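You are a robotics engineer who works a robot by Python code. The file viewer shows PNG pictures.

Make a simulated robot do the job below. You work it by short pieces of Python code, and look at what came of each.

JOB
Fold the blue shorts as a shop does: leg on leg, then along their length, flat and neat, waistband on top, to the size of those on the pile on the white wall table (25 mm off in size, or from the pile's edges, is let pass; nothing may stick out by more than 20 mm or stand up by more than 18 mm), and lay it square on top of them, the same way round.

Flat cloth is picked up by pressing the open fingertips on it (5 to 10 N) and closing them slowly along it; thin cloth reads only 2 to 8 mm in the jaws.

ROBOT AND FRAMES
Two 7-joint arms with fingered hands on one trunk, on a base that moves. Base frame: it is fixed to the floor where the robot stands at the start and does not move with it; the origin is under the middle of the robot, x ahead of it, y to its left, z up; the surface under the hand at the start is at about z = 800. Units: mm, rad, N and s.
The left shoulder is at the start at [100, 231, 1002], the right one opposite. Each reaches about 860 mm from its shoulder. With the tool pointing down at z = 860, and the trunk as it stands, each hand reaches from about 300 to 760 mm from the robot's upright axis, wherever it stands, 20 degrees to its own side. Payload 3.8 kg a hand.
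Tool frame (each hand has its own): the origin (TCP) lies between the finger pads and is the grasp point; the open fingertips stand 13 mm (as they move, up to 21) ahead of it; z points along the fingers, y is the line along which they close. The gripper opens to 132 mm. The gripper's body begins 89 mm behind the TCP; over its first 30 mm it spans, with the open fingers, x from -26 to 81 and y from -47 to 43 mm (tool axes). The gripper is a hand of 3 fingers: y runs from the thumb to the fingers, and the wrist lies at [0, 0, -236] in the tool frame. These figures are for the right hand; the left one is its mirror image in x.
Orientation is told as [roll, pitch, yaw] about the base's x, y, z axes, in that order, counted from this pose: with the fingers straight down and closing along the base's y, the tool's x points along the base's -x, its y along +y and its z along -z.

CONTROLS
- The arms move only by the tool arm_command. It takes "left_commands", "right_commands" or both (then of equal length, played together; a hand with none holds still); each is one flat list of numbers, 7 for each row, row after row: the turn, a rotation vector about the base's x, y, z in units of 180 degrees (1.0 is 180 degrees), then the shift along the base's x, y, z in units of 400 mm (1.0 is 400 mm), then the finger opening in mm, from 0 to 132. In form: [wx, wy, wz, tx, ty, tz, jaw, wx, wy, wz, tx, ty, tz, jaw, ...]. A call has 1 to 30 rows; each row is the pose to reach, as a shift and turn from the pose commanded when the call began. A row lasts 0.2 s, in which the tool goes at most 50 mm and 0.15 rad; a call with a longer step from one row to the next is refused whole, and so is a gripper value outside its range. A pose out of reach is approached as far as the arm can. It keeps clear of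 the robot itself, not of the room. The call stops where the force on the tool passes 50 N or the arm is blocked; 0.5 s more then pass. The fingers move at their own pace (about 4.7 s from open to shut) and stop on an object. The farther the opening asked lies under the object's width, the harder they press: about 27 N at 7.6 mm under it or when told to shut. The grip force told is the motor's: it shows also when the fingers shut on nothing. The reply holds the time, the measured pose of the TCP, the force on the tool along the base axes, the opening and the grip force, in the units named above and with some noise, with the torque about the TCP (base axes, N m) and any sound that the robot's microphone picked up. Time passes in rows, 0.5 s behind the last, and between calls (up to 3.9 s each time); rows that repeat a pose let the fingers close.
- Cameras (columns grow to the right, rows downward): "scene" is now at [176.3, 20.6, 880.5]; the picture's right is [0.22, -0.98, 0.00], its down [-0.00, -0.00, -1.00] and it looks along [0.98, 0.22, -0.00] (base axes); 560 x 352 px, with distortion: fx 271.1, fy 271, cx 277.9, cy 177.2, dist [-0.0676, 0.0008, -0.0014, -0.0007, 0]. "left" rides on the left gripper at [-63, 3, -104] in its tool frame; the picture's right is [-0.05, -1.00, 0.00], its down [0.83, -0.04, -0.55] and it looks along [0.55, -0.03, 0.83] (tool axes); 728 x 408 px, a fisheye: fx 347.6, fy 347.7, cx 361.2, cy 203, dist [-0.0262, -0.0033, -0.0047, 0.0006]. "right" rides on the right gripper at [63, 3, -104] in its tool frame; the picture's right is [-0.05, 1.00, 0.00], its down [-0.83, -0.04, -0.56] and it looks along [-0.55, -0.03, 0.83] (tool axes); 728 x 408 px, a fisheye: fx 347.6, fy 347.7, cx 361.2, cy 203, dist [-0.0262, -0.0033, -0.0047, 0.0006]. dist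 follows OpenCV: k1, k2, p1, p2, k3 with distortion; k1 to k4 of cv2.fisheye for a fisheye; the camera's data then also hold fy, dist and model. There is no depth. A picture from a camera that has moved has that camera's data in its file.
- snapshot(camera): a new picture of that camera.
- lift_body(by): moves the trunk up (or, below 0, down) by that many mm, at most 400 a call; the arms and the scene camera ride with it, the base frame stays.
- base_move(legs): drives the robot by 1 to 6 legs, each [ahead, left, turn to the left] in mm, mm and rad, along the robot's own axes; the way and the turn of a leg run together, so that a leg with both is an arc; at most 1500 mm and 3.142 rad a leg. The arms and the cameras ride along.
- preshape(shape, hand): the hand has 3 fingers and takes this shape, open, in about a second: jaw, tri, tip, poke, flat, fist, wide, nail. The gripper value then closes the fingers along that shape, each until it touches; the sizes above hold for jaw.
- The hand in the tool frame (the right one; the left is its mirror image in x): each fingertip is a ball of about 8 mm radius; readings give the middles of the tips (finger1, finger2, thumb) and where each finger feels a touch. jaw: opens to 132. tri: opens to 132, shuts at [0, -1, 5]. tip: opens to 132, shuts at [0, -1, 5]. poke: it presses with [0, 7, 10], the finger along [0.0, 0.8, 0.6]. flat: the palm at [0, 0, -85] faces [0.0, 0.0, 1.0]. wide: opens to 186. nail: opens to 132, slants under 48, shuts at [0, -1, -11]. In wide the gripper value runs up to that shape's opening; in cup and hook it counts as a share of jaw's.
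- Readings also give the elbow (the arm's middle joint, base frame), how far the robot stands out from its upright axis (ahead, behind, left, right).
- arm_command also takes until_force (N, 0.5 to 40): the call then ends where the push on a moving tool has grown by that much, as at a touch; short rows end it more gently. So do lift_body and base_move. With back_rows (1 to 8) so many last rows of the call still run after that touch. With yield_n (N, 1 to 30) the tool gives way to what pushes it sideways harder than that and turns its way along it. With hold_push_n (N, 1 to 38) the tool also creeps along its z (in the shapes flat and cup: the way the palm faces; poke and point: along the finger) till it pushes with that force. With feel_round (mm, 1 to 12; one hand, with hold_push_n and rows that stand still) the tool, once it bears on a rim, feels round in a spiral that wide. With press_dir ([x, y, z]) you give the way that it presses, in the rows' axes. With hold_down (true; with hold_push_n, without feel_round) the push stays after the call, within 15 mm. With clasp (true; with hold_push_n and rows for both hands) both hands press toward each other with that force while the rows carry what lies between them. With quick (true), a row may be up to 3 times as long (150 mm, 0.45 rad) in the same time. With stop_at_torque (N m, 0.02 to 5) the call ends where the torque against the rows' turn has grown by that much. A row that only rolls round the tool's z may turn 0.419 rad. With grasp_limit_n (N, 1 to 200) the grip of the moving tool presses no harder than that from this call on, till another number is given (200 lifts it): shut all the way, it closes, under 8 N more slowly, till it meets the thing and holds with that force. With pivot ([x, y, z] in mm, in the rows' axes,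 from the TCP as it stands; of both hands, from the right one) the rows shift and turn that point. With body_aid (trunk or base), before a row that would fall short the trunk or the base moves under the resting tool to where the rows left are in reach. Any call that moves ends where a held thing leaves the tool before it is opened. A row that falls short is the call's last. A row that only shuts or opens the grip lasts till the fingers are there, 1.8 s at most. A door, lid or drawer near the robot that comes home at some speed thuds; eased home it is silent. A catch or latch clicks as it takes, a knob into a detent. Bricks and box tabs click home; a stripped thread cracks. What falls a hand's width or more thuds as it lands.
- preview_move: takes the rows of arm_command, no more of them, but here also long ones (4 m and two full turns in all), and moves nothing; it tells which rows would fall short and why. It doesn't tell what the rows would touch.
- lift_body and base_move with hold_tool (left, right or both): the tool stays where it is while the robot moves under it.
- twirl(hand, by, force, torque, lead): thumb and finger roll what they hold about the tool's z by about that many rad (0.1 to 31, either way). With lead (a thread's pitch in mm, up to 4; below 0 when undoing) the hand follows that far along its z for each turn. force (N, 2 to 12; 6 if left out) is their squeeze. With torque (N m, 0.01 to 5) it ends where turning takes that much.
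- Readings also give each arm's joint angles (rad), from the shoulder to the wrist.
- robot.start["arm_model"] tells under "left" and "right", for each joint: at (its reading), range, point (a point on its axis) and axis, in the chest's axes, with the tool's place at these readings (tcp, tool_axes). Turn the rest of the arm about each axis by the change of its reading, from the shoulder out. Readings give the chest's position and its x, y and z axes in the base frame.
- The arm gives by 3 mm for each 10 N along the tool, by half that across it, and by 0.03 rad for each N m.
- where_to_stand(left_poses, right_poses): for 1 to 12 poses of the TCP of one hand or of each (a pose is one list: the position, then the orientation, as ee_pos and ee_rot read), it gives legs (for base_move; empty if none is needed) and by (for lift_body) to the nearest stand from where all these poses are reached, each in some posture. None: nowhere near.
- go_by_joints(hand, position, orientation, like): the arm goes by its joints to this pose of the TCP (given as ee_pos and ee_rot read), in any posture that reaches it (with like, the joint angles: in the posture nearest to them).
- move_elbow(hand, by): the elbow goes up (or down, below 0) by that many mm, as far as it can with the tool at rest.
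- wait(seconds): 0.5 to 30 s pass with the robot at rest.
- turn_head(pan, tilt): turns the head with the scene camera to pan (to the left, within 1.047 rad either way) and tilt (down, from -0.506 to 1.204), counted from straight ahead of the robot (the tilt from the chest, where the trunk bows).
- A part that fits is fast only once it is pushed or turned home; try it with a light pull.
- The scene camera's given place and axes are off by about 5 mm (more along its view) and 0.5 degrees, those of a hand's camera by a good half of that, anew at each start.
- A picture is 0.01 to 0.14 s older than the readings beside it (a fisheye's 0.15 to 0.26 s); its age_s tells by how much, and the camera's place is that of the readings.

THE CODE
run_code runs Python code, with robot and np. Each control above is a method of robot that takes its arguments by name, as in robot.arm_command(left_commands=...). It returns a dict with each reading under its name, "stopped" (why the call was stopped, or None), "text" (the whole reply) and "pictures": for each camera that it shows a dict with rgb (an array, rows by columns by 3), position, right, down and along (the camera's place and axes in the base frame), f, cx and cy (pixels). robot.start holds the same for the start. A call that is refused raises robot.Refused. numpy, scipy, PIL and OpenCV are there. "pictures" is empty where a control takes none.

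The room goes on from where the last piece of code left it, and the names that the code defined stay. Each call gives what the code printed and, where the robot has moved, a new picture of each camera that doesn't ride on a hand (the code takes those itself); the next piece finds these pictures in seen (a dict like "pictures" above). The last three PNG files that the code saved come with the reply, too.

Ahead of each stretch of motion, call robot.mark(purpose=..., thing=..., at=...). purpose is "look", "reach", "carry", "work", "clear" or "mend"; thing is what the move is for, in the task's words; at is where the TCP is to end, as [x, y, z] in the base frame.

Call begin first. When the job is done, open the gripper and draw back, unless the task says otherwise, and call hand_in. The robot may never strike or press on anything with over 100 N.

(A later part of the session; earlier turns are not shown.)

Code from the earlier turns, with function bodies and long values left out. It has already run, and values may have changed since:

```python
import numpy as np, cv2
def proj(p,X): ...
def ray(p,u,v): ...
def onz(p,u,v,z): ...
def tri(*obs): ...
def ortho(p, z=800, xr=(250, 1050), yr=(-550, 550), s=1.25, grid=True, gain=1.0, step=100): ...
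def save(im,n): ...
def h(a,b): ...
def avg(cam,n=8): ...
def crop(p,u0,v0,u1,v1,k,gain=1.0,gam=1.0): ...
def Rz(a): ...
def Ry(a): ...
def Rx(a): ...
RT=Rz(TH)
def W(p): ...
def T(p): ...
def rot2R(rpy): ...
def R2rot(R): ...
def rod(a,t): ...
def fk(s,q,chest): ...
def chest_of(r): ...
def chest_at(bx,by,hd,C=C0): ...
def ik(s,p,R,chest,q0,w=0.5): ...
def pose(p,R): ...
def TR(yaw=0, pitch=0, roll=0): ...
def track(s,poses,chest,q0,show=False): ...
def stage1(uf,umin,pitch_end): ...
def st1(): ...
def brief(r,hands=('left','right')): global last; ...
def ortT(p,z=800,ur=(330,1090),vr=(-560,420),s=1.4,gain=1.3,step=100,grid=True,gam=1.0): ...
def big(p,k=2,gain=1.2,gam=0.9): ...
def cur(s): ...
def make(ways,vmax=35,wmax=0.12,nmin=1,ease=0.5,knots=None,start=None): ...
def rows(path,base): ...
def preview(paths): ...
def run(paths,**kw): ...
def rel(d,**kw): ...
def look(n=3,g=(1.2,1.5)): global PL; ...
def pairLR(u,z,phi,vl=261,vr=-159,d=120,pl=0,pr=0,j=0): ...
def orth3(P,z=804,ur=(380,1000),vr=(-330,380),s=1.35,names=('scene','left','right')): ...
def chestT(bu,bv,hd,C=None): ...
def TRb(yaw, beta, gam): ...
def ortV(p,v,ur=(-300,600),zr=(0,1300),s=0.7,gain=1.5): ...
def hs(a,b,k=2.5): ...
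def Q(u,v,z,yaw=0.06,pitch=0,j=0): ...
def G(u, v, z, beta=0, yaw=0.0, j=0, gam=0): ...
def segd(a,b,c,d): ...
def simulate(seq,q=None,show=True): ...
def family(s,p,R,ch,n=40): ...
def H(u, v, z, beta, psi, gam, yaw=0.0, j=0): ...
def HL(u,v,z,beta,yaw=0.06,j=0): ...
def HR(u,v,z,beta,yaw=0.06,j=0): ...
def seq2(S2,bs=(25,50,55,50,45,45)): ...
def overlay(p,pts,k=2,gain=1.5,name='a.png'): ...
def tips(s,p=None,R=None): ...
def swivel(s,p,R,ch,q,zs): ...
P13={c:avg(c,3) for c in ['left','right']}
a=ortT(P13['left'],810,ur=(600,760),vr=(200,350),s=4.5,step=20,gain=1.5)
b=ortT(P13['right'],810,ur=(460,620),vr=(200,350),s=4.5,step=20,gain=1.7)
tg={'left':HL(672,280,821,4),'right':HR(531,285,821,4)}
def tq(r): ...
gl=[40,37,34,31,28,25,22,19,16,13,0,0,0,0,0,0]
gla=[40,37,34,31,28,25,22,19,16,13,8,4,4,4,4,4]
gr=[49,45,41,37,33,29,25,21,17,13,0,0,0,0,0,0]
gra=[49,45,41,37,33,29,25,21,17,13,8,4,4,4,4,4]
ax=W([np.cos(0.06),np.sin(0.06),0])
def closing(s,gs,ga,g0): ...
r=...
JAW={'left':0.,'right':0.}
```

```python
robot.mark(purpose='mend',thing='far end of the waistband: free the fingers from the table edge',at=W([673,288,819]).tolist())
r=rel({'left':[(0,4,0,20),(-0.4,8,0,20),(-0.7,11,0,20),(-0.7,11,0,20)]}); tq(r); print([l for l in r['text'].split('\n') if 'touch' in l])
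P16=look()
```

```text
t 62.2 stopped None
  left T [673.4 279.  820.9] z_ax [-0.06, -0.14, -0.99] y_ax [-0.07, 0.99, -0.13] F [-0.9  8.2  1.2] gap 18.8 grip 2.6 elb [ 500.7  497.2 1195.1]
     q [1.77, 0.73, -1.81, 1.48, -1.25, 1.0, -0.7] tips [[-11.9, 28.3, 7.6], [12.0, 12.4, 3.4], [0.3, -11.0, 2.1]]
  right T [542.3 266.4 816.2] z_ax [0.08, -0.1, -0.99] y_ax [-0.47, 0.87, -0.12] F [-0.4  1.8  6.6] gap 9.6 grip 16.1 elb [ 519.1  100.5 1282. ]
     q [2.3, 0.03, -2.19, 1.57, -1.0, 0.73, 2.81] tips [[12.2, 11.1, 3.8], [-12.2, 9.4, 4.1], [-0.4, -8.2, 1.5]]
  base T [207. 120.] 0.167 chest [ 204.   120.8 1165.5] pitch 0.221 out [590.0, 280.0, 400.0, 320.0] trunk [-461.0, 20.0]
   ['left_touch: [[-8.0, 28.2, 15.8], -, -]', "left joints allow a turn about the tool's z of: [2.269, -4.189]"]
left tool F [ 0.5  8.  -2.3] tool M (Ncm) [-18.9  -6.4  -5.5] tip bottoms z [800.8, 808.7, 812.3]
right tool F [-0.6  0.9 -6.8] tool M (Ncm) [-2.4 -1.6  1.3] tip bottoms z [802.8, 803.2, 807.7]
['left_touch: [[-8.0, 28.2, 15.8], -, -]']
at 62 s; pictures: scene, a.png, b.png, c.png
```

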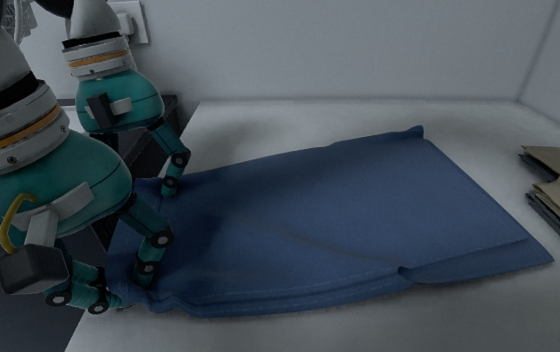

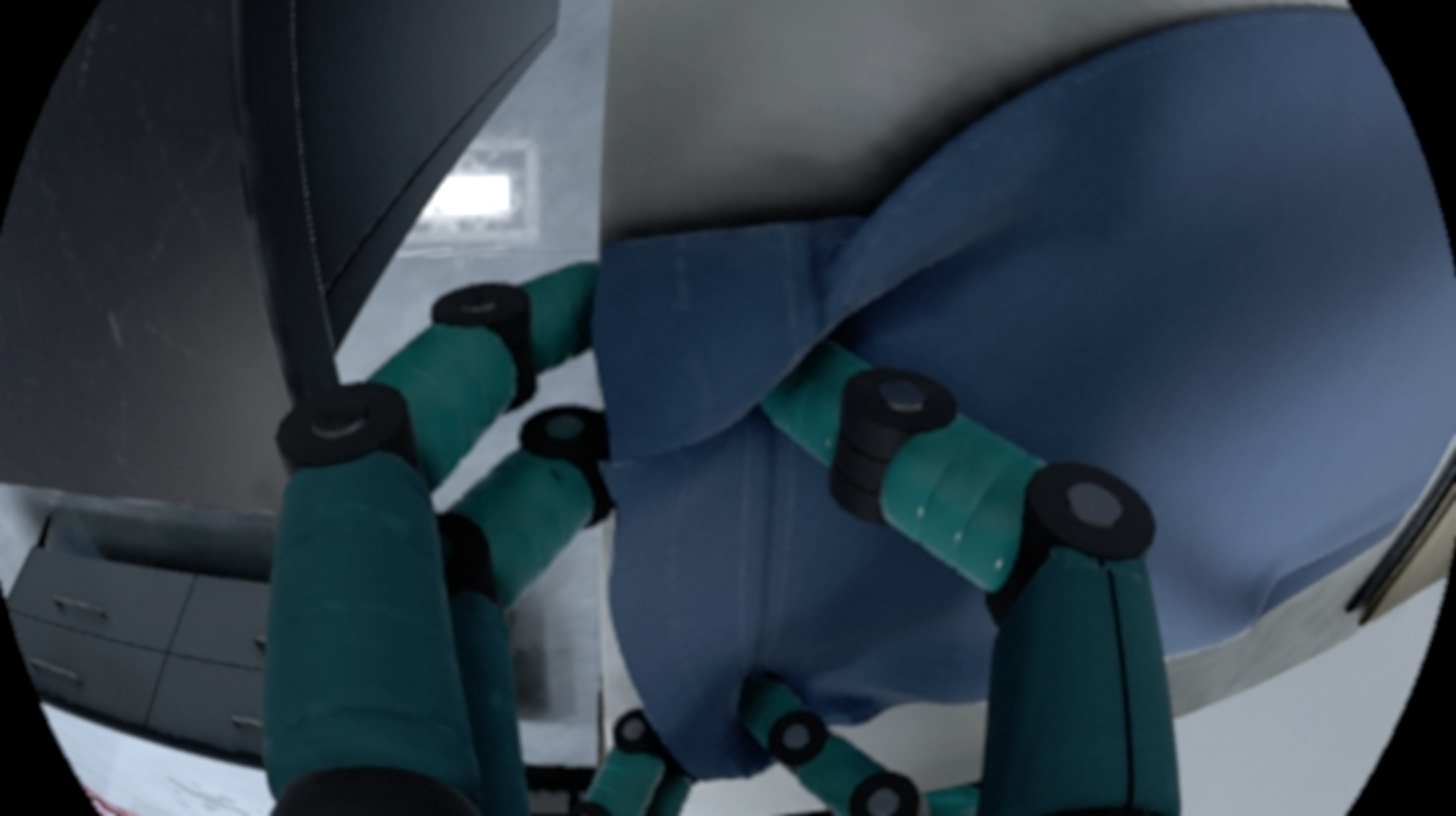

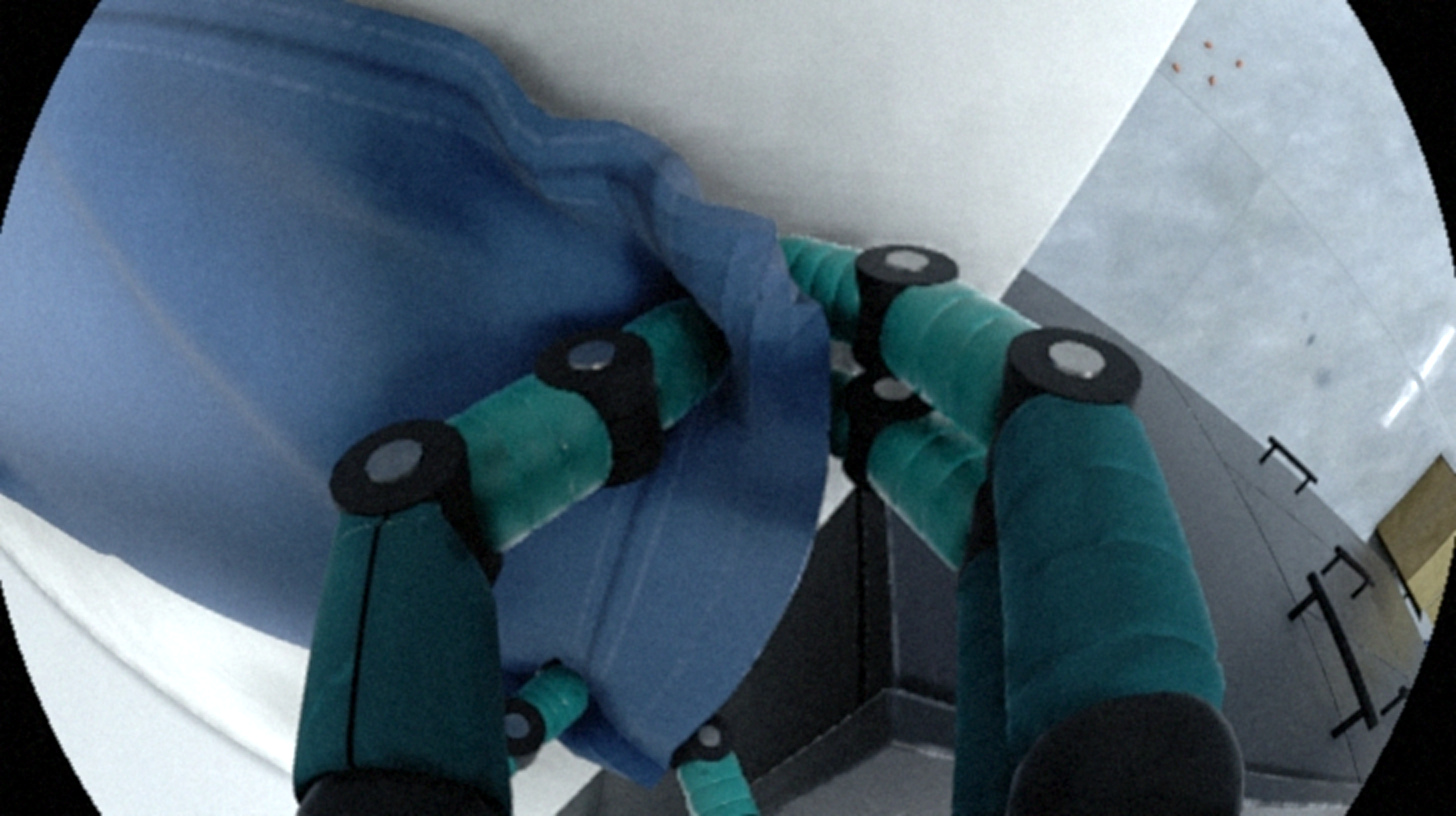

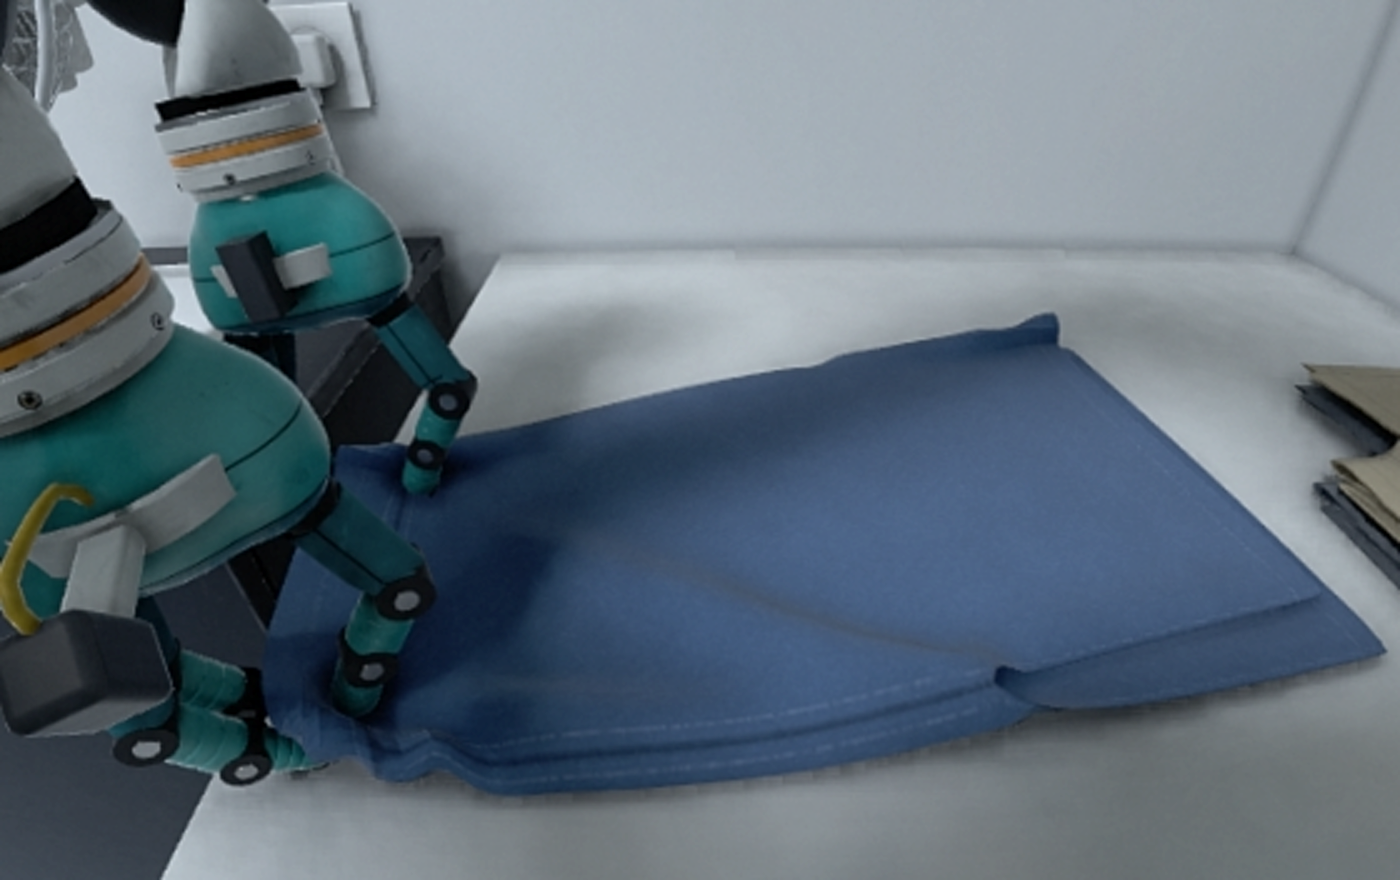

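```python
robot.mark(purpose='mend',thing='far end of the waistband: slide the top half back and grip anew',at=W([673,279,818]).tolist())
o=[]
axv=W([-np.sin(0.06),np.cos(0.06),0])
for j,sh,db in [(25,2,1),(29,4,2.5),(33,5,4),(37,5,5.5),(41,5,6.3),(45,5,6.5),(45,5,6.5),(45,5,6.5),(45,5,6.5)]:
    o+=list((ax*np.radians(db)-axv*np.radians(db/6.5*2.5))/np.pi)+list(axv*sh/400)+[j]
r=robot.arm_command(left_commands=[float(x) for x in o],hold_push_n=3); JAW['left']=45.
brief(r); tq(r); print([l for l in r['text'].split('\n') if 'touch' in l])
P17=look()
```

```text
t 64.6 stopped None
  left T [672.6 278.3 818.7] z_ax [-0.02, -0.04, -1.0] y_ax [-0.06, 1.0, -0.03] F [-0.1  0.6  1.1] gap 44.0 grip 0.1 elb [ 507.5  481.3 1205. ]
     q [1.82, 0.68, -1.87, 1.51, -1.34, 1.0, -0.57] tips [[-11.7, 30.6, 5.7], [11.9, 30.5, 5.7], [-0.1, -31.1, 4.2]]
  right T [542.3 266.1 816.1] z_ax [0.07, -0.1, -0.99] y_ax [-0.47, 0.87, -0.12] F [-0.1  1.5  7.2] gap 9.6 grip 15.7 elb [ 519.1  100.5 1282. ]
     q [2.3, 0.03, -2.19, 1.57, -1.0, 0.73, 2.81] tips [[12.2, 11.1, 3.8], [-12.2, 9.4, 4.1], [-0.4, -8.2, 1.5]]
  base T [207. 120.] 0.167 chest [ 203.9  120.4 1165.6] pitch 0.22 out [580.0, 280.0, 380.0, 320.0] trunk [-461.0, 20.0]
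left tool F [ 0.1  0.6 -1.1] tool M (Ncm) [ 4.9 -4.2 -1.7] tip bottoms z [803.6, 804.2, 807.6]
right tool F [-0.8  0.5 -7.3] tool M (Ncm) [-5.8 -0.4  1.2] tip bottoms z [802.7, 803.1, 807.6]
[]
at 65 s; pictures: scene, a.png, b.png, c.png
```

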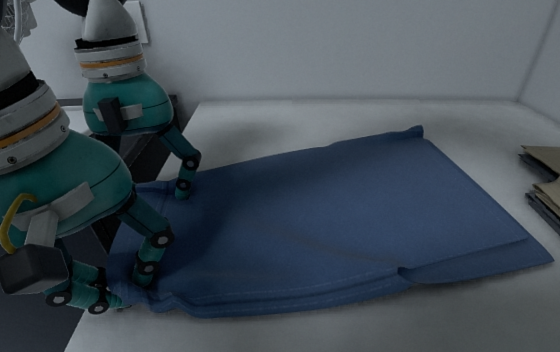

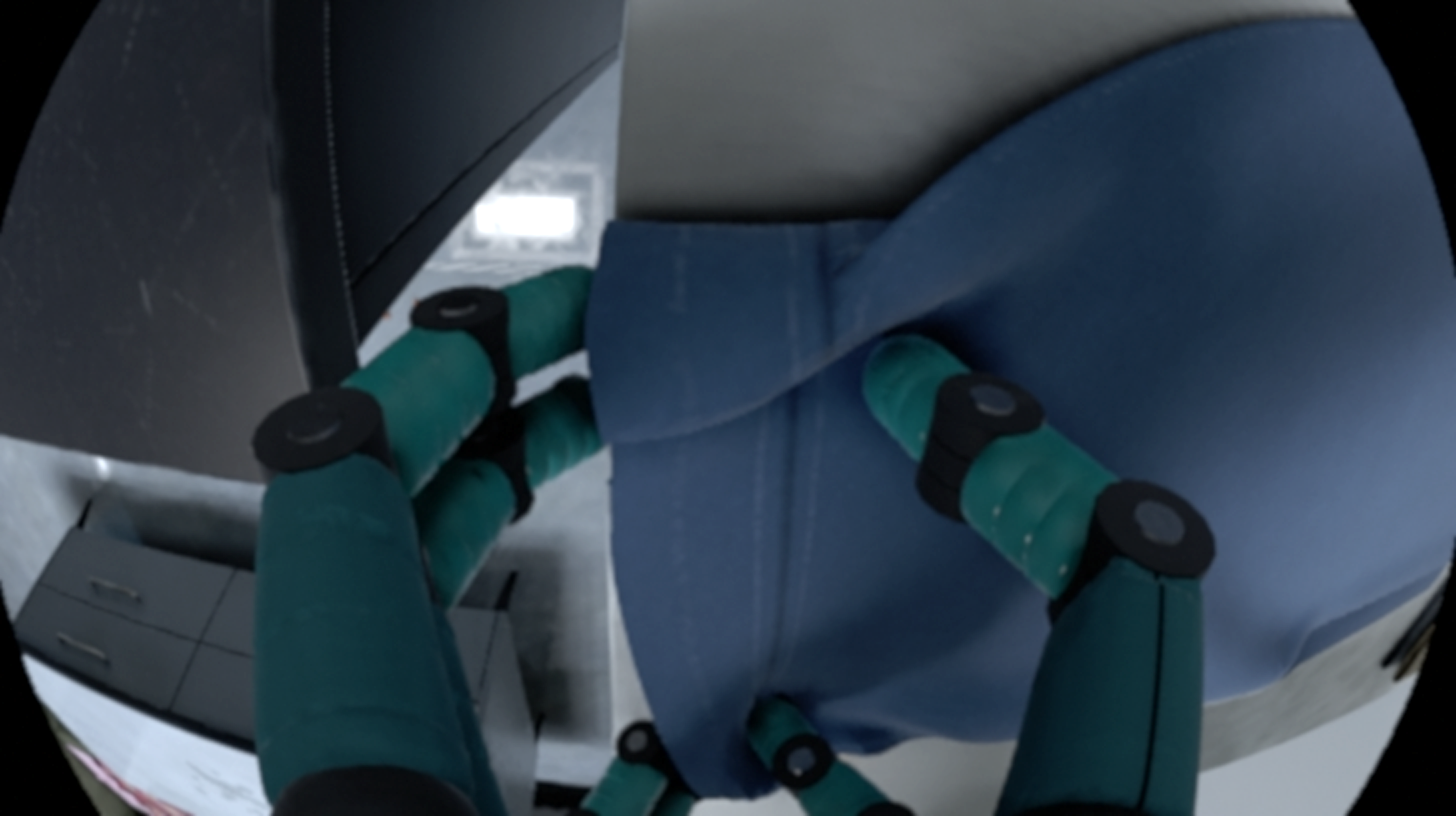

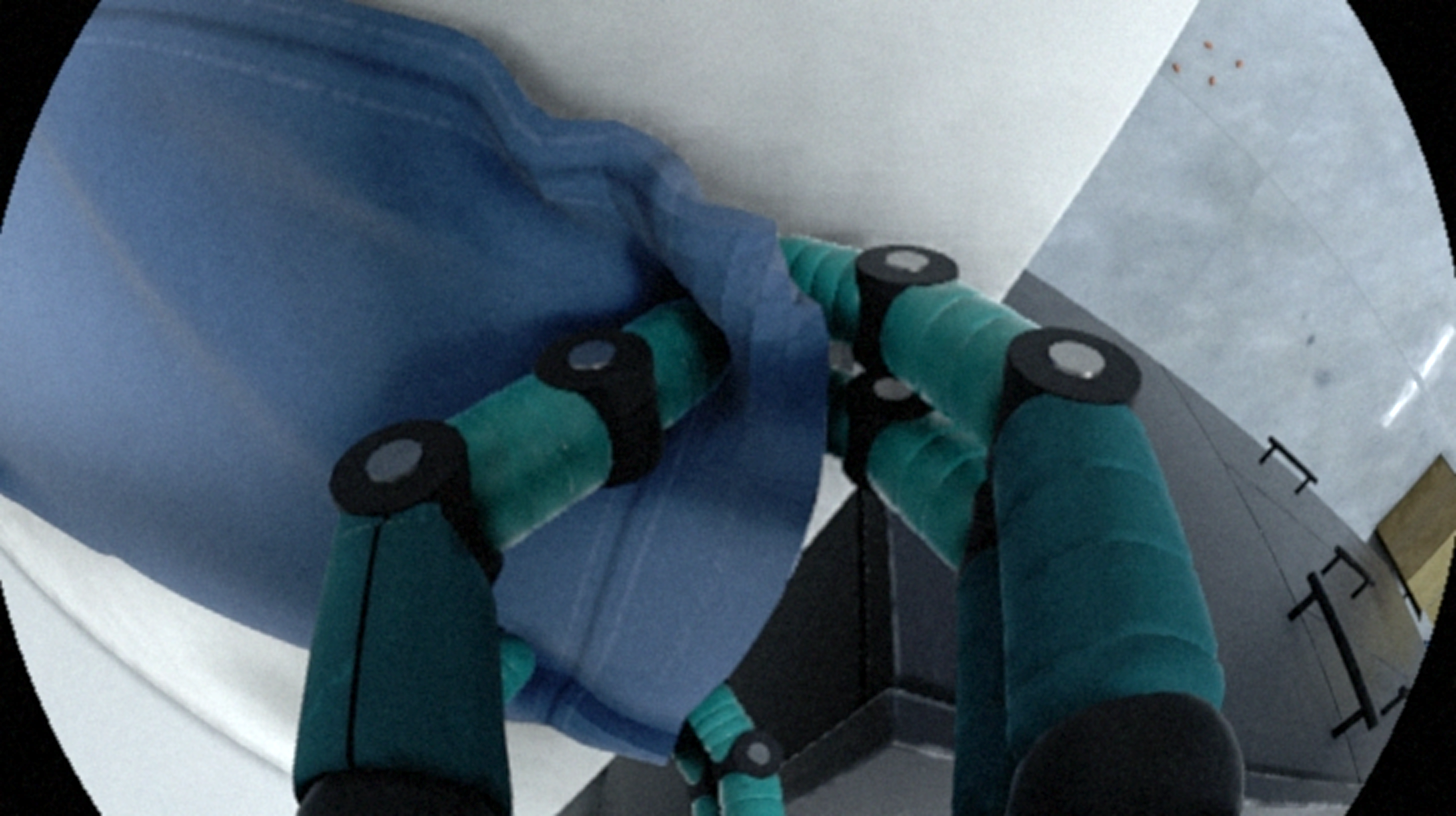

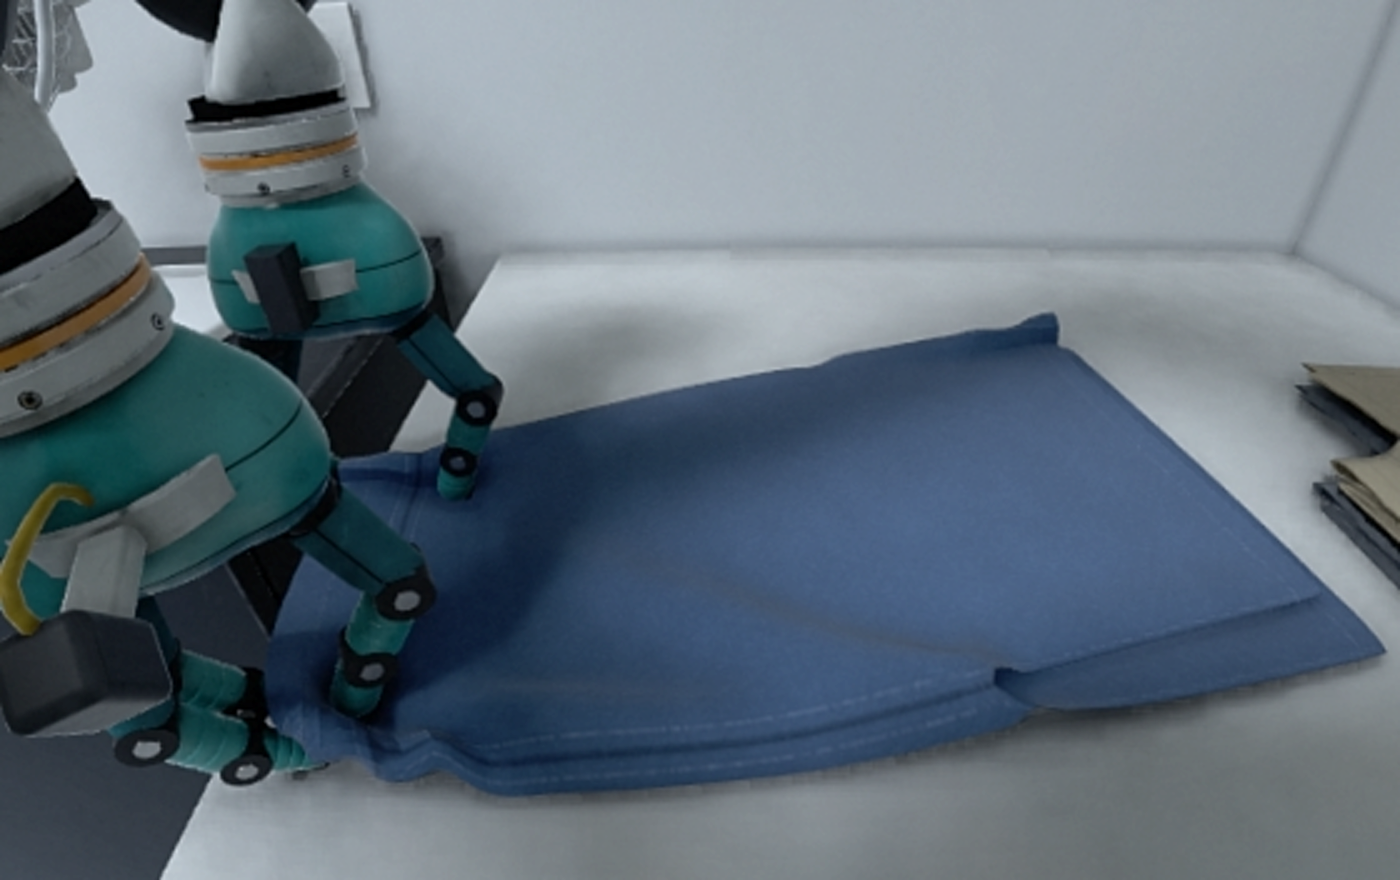

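```python
o=[]
for sh,db,dz in [(0,0.8,0.4),(3,0.8,0.4),(7,0.8,0.4),(7,0.8,0.4)]:
    o+=list((ax*np.radians(db))/np.pi)+list((-axv*sh+[0,0,dz])/400)+[45]
r=robot.arm_command(left_commands=[float(x) for x in o]); brief(r,('left',)); tq(r); print([l for l in r['text'].split('\n') if 'touch' in l])
if abs(T(r['left_ft_force'])[1])<3:
    o=[]
    for db in [0.8,1.6,2.2,2.2,2.2,2.2]:
        o+=list((-ax*np.radians(db))/np.pi)+[0,0,0,45]
    r=robot.arm_command(left_commands=[float(x) for x in o],hold_push_n=7); brief(r,('left',)); tq(r); print([l for l in r['text'].split('\n') if 'touch' in l])
P18=look()
```

```text
t 65.6 stopped None
  left T [673.2 272.3 819.2] z_ax [-0.02, -0.02, -1.0] y_ax [-0.06, 1.0, -0.02] F [-0.4  0.2  0.2] gap 44.8 grip 0.0 elb [ 510.6  473.8 1206. ]
     q [1.83, 0.66, -1.87, 1.5, -1.35, 1.02, -0.56] tips [[-11.7, 30.6, 5.7], [11.9, 30.5, 5.7], [-0.1, -31.1, 4.2]]
  base T [207. 120.] 0.167 chest [ 203.9  120.4 1165.6] pitch 0.22 out [580.0, 280.0, 380.0, 320.0] trunk [-461.0, 20.0]
left tool F [ 0.4  0.2 -0.2] tool M (Ncm) [-5.9 -6.2 -1. ] tip bottoms z [804.6, 805.1, 807.7]
right tool F [-0.7  0.3 -7.5] tool M (Ncm) [-5.4 -2.6  1.4] tip bottoms z [802.7, 803.1, 807.6]
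[]
t 67.2 stopped None
  left T [673.2 271.7 817.6] z_ax [-0.02, -0.05, -1.0] y_ax [-0.06, 1.0, -0.05] F [-0.2  1.4  7.2] gap 45.2 grip 0.0 elb [ 508.3  479.2 1202. ]
     q [1.81, 0.67, -1.86, 1.5, -1.34, 1.0, -0.58] tips [[-11.7, 30.6, 5.7], [12.2, 30.0, 4.8], [0.4, -32.0, 3.7]]
  base T [207. 120.] 0.167 chest [ 203.5  120.3 1165.6] pitch 0.22 out [580.0, 280.0, 380.0, 320.0] trunk [-461.0, 20.0]
left tool F [ 0.3  1.1 -7.3] tool M (Ncm) [-15.5  -4.1  -2.2] tip bottoms z [802.0, 803.6, 807.6]
right tool F [-1.4  0.4 -7.7] tool M (Ncm) [-1.9  1.3  1.9] tip bottoms z [802.7, 803.1, 807.6]
['left_touch: [[-16.1, 30.2, 14.0], [6.1, 29.4, 14.9], -]']
at 67 s; pictures: scene, a.png, b.png, c.png
```

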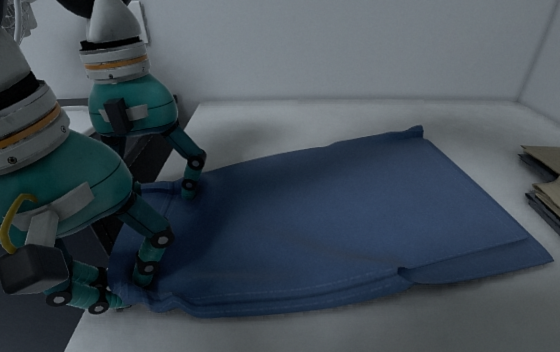

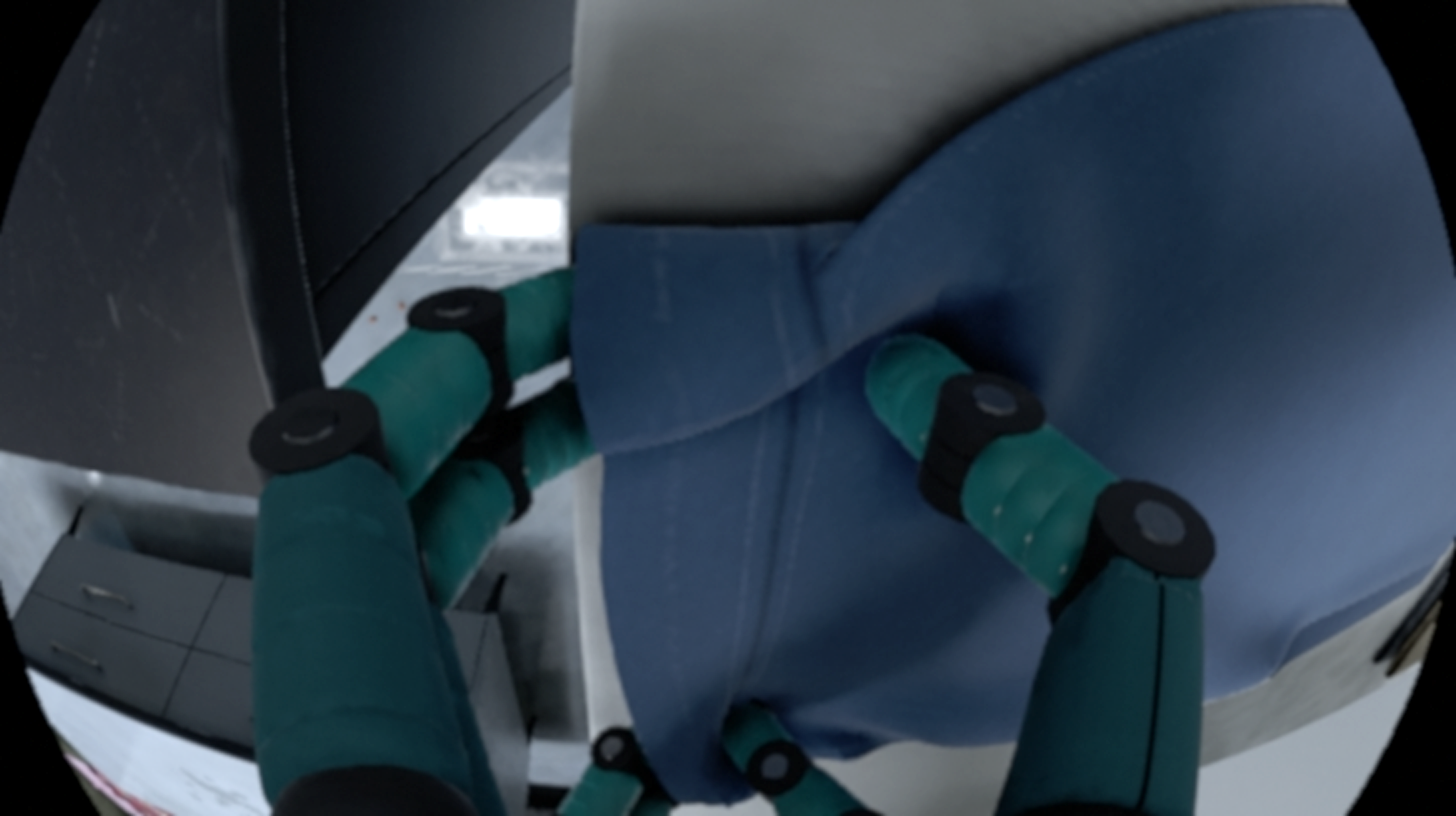

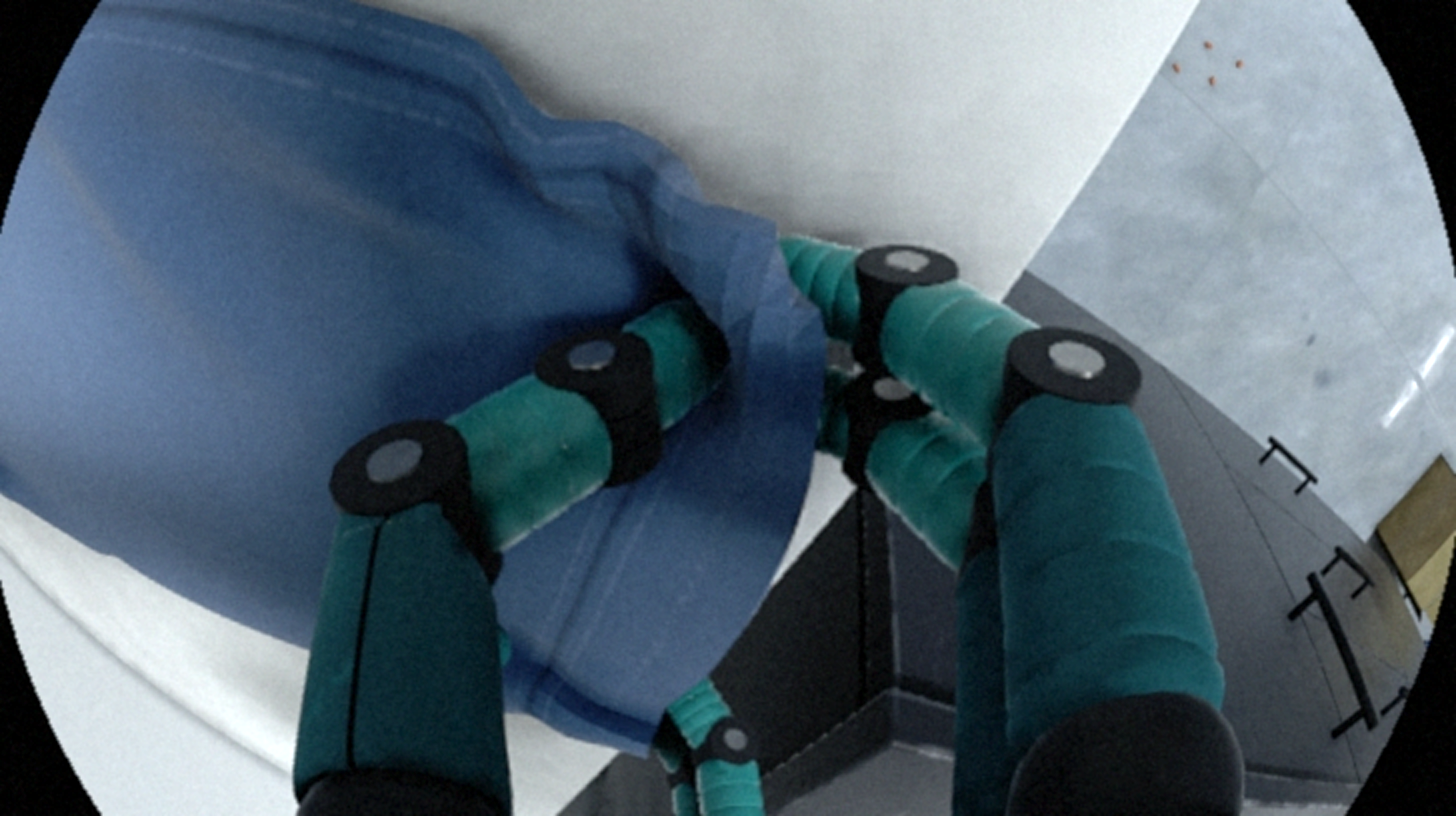

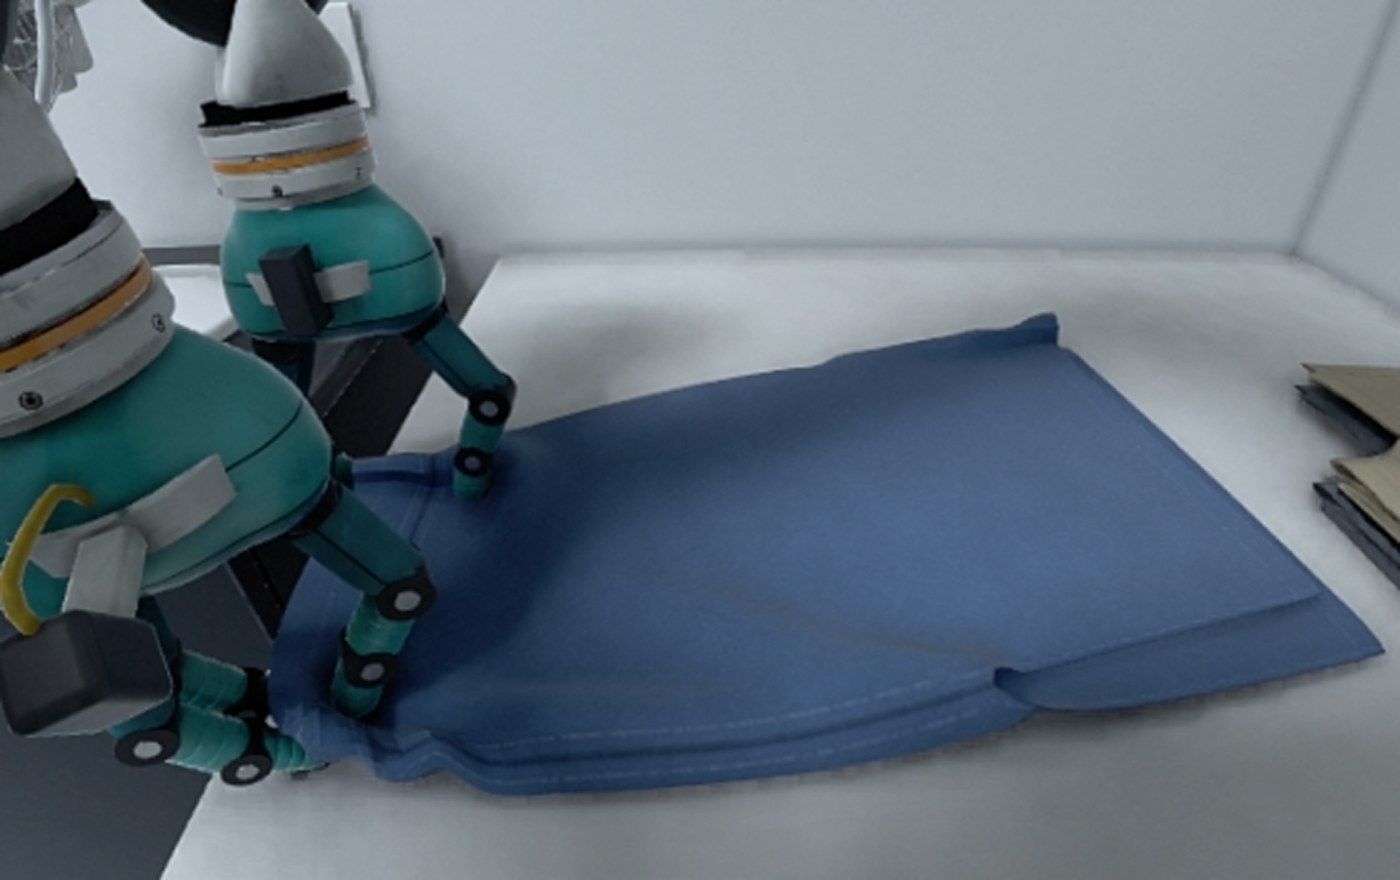

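```python
gl=[41,37,33,29,25,21,17,13,0,0,0,0,0,0]; gla=[41,37,33,29,25,21,17,13,9,7,7,7,7,7]
o=[]
for g,a in zip(gl,gla):
    db=np.radians(np.interp(a,[7,13,30,60],[4.0,3.0,0,0]))
    o+=list(-ax*db/np.pi)+list(-axv*0.75*(45-a)/2/400)+[g]
r=robot.arm_command(left_commands=[float(x) for x in o],hold_push_n=6,grasp_limit_n=16); JAW['left']=0.
brief(r); tq(r); print([l for l in r['text'].split('\n') if 'touch' in l])
P19=look()
```

```text
t 70.3 stopped None
  left T [673.9 257.8 816.8] z_ax [-0.02, -0.13, -0.99] y_ax [-0.05, 0.99, -0.13] F [-1.4  2.7  4.8] gap 15.6 grip 15.4 elb [ 506.   485.5 1194.9]
     q [1.78, 0.69, -1.82, 1.51, -1.32, 0.96, -0.61] tips [[-12.1, 14.0, 4.3], [12.0, 13.5, 3.9], [-0.5, -10.0, 1.1]]
  right T [542.5 265.9 816.1] z_ax [0.08, -0.1, -0.99] y_ax [-0.47, 0.87, -0.12] F [0.5 1.4 7. ] gap 9.6 grip 15.9 elb [ 519.1  100.5 1282. ]
     q [2.3, 0.03, -2.19, 1.57, -1.0, 0.73, 2.81] tips [[12.2, 11.1, 3.8], [-12.4, 8.5, 3.9], [-0.4, -8.2, 1.5]]
  base T [207. 120.] 0.167 chest [ 203.7  120.4 1165.6] pitch 0.22 out [580.0, 280.0, 390.0, 320.0] trunk [-461.0, 20.0]
left tool F [ 1.3  2.1 -5.1] tool M (Ncm) [  3.9 -10.4   1.4] tip bottoms z [802.5, 803.5, 809.0]
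right tool F [-1.2  0.1 -7. ] tool M (Ncm) [-1.  -1.7  2.2] tip bottoms z [802.7, 803.4, 807.6]
[]
at 70 s; pictures: scene, a.png, b.png, c.png
```

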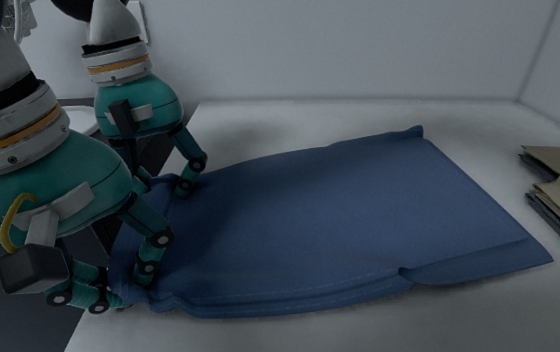

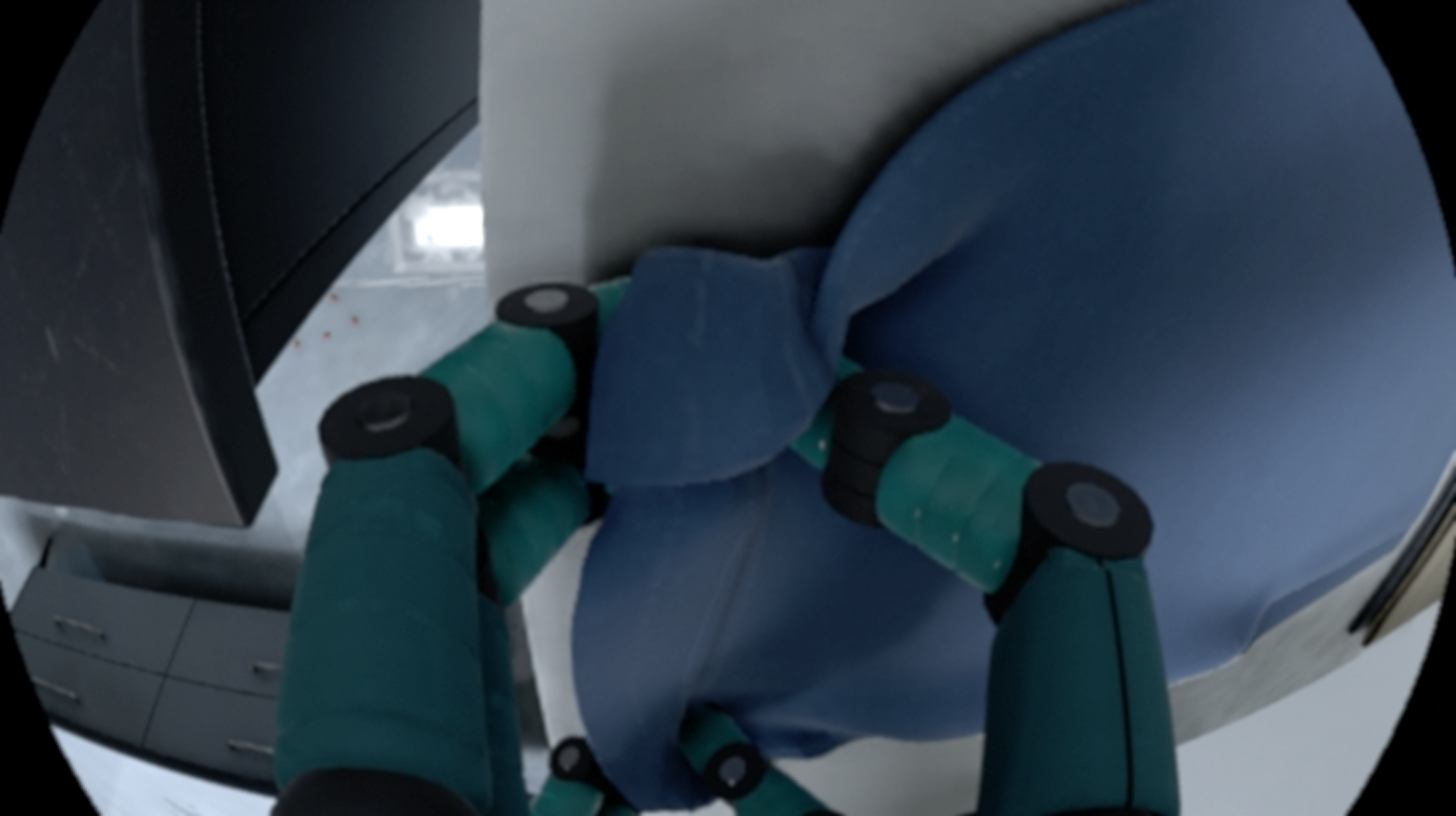

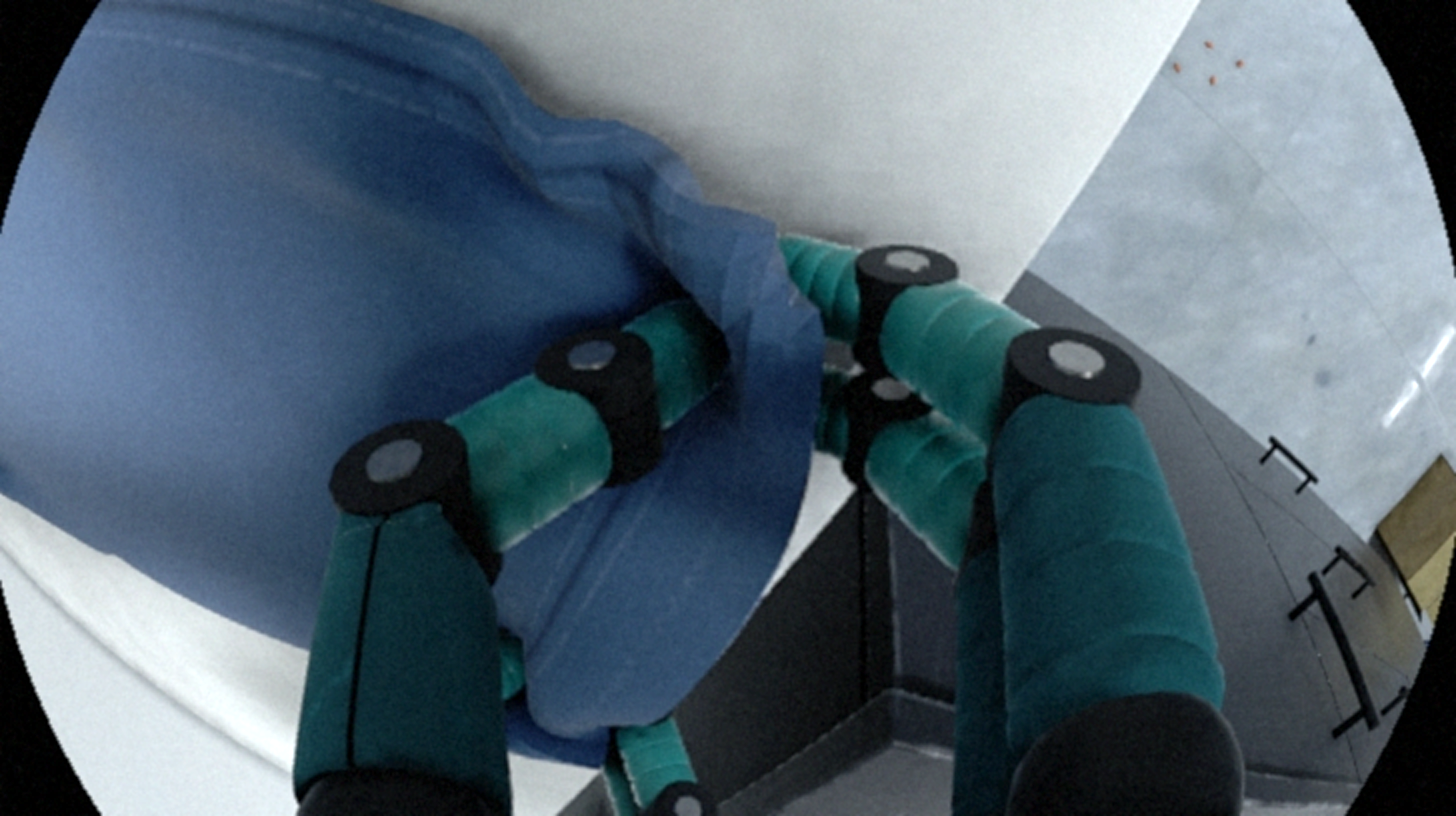

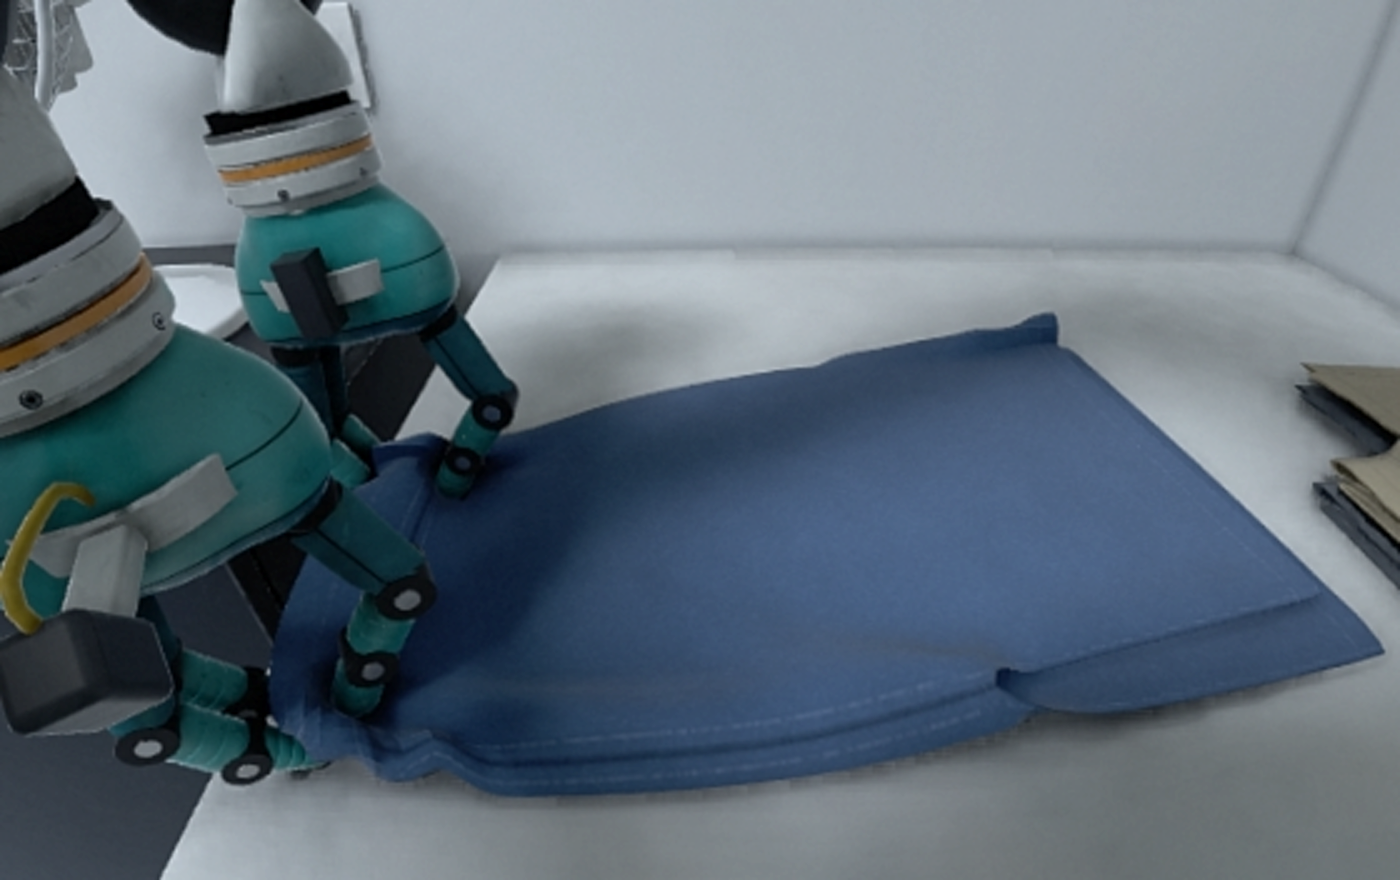

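```python
robot.mark(purpose='carry',thing='blue shorts, leg on leg, by the waistband to the pile',at=W([548,185,950]).tolist())
RL0=cur('left')[1]; RR0=cur('right')[1]
RYAW=0.06
def HH(s,u,v,z,beta,yaw=RYAW,j=0):
    R0={'left':RL0,'right':RR0}[s]; A=RT@Rz(RYAW)
    return (W([u,v,z]),RT@Rz(yaw)@Rx(-np.radians(beta-7.5))@A.T@R0,j)
pa=make({'left':[HH('left',674,250,850,9),HH('left',680,187,950,17)],'right':[HH('right',543,252,850,9),HH('right',548,180,952,17)]},vmax=20,wmax=0.08)
t=robot.preview_move(**{s+'_commands':rows(p,cur(s)) for s,p in pa.items()})['text']; print(t)
if 'every row is in reach' in t:
    r=run(pa); P20=look()
```

```text
every row is in reach
left fingertips at the last pose, as now bent (base frame): [[660.0, 286.0, 939.0], [637.0, 281.0, 940.0], [653.0, 262.0, 949.0]]
right fingertips at the last pose, as now bent (base frame): [[505.0, 247.0, 942.0], [526.0, 260.0, 941.0], [525.0, 240.0, 949.0]]
t 73.0 stopped None
  left T [680.3 186.4 947.9] z_ax [-0.01, -0.29, -0.96] y_ax [-0.05, 0.96, -0.29] F [-1.3  0.1 -1.2] gap 12.0 grip 16.0 elb [ 500.3  480.  1250.1]
     q [1.93, 0.72, -1.65, 1.54, -1.13, 1.06, -0.6] tips [[-12.4, 12.7, 4.3], [12.2, 11.9, 5.2], [-0.5, -10.0, 1.1]]
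  right T [548.1 178.2 948.3] z_ax [0.08, -0.26, -0.96] y_ax [-0.47, 0.84, -0.27] F [ 1.7 -0.  -0.3] gap 8.8 grip 15.3 elb [ 504.8   29.7 1386.9]
     q [2.54, 0.32, -2.13, 1.84, -0.88, 0.98, 2.69] tips [[12.1, 10.5, 4.3], [-12.4, 8.5, 3.9], [-0.1, -8.7, 2.0]]
  base T [207. 120.] 0.167 chest [ 203.8  120.  1166.6] pitch 0.217 out [580.0, 280.0, 380.0, 300.0] trunk [-461.0, 20.0]
   ["left joints allow a turn about the tool's z of: [2.443, -4.363]", "right joints allow a turn about the tool's z of: [1.047, -5.934]"]
at 73 s; pictures: scene, a.png, b.png, c.png
```

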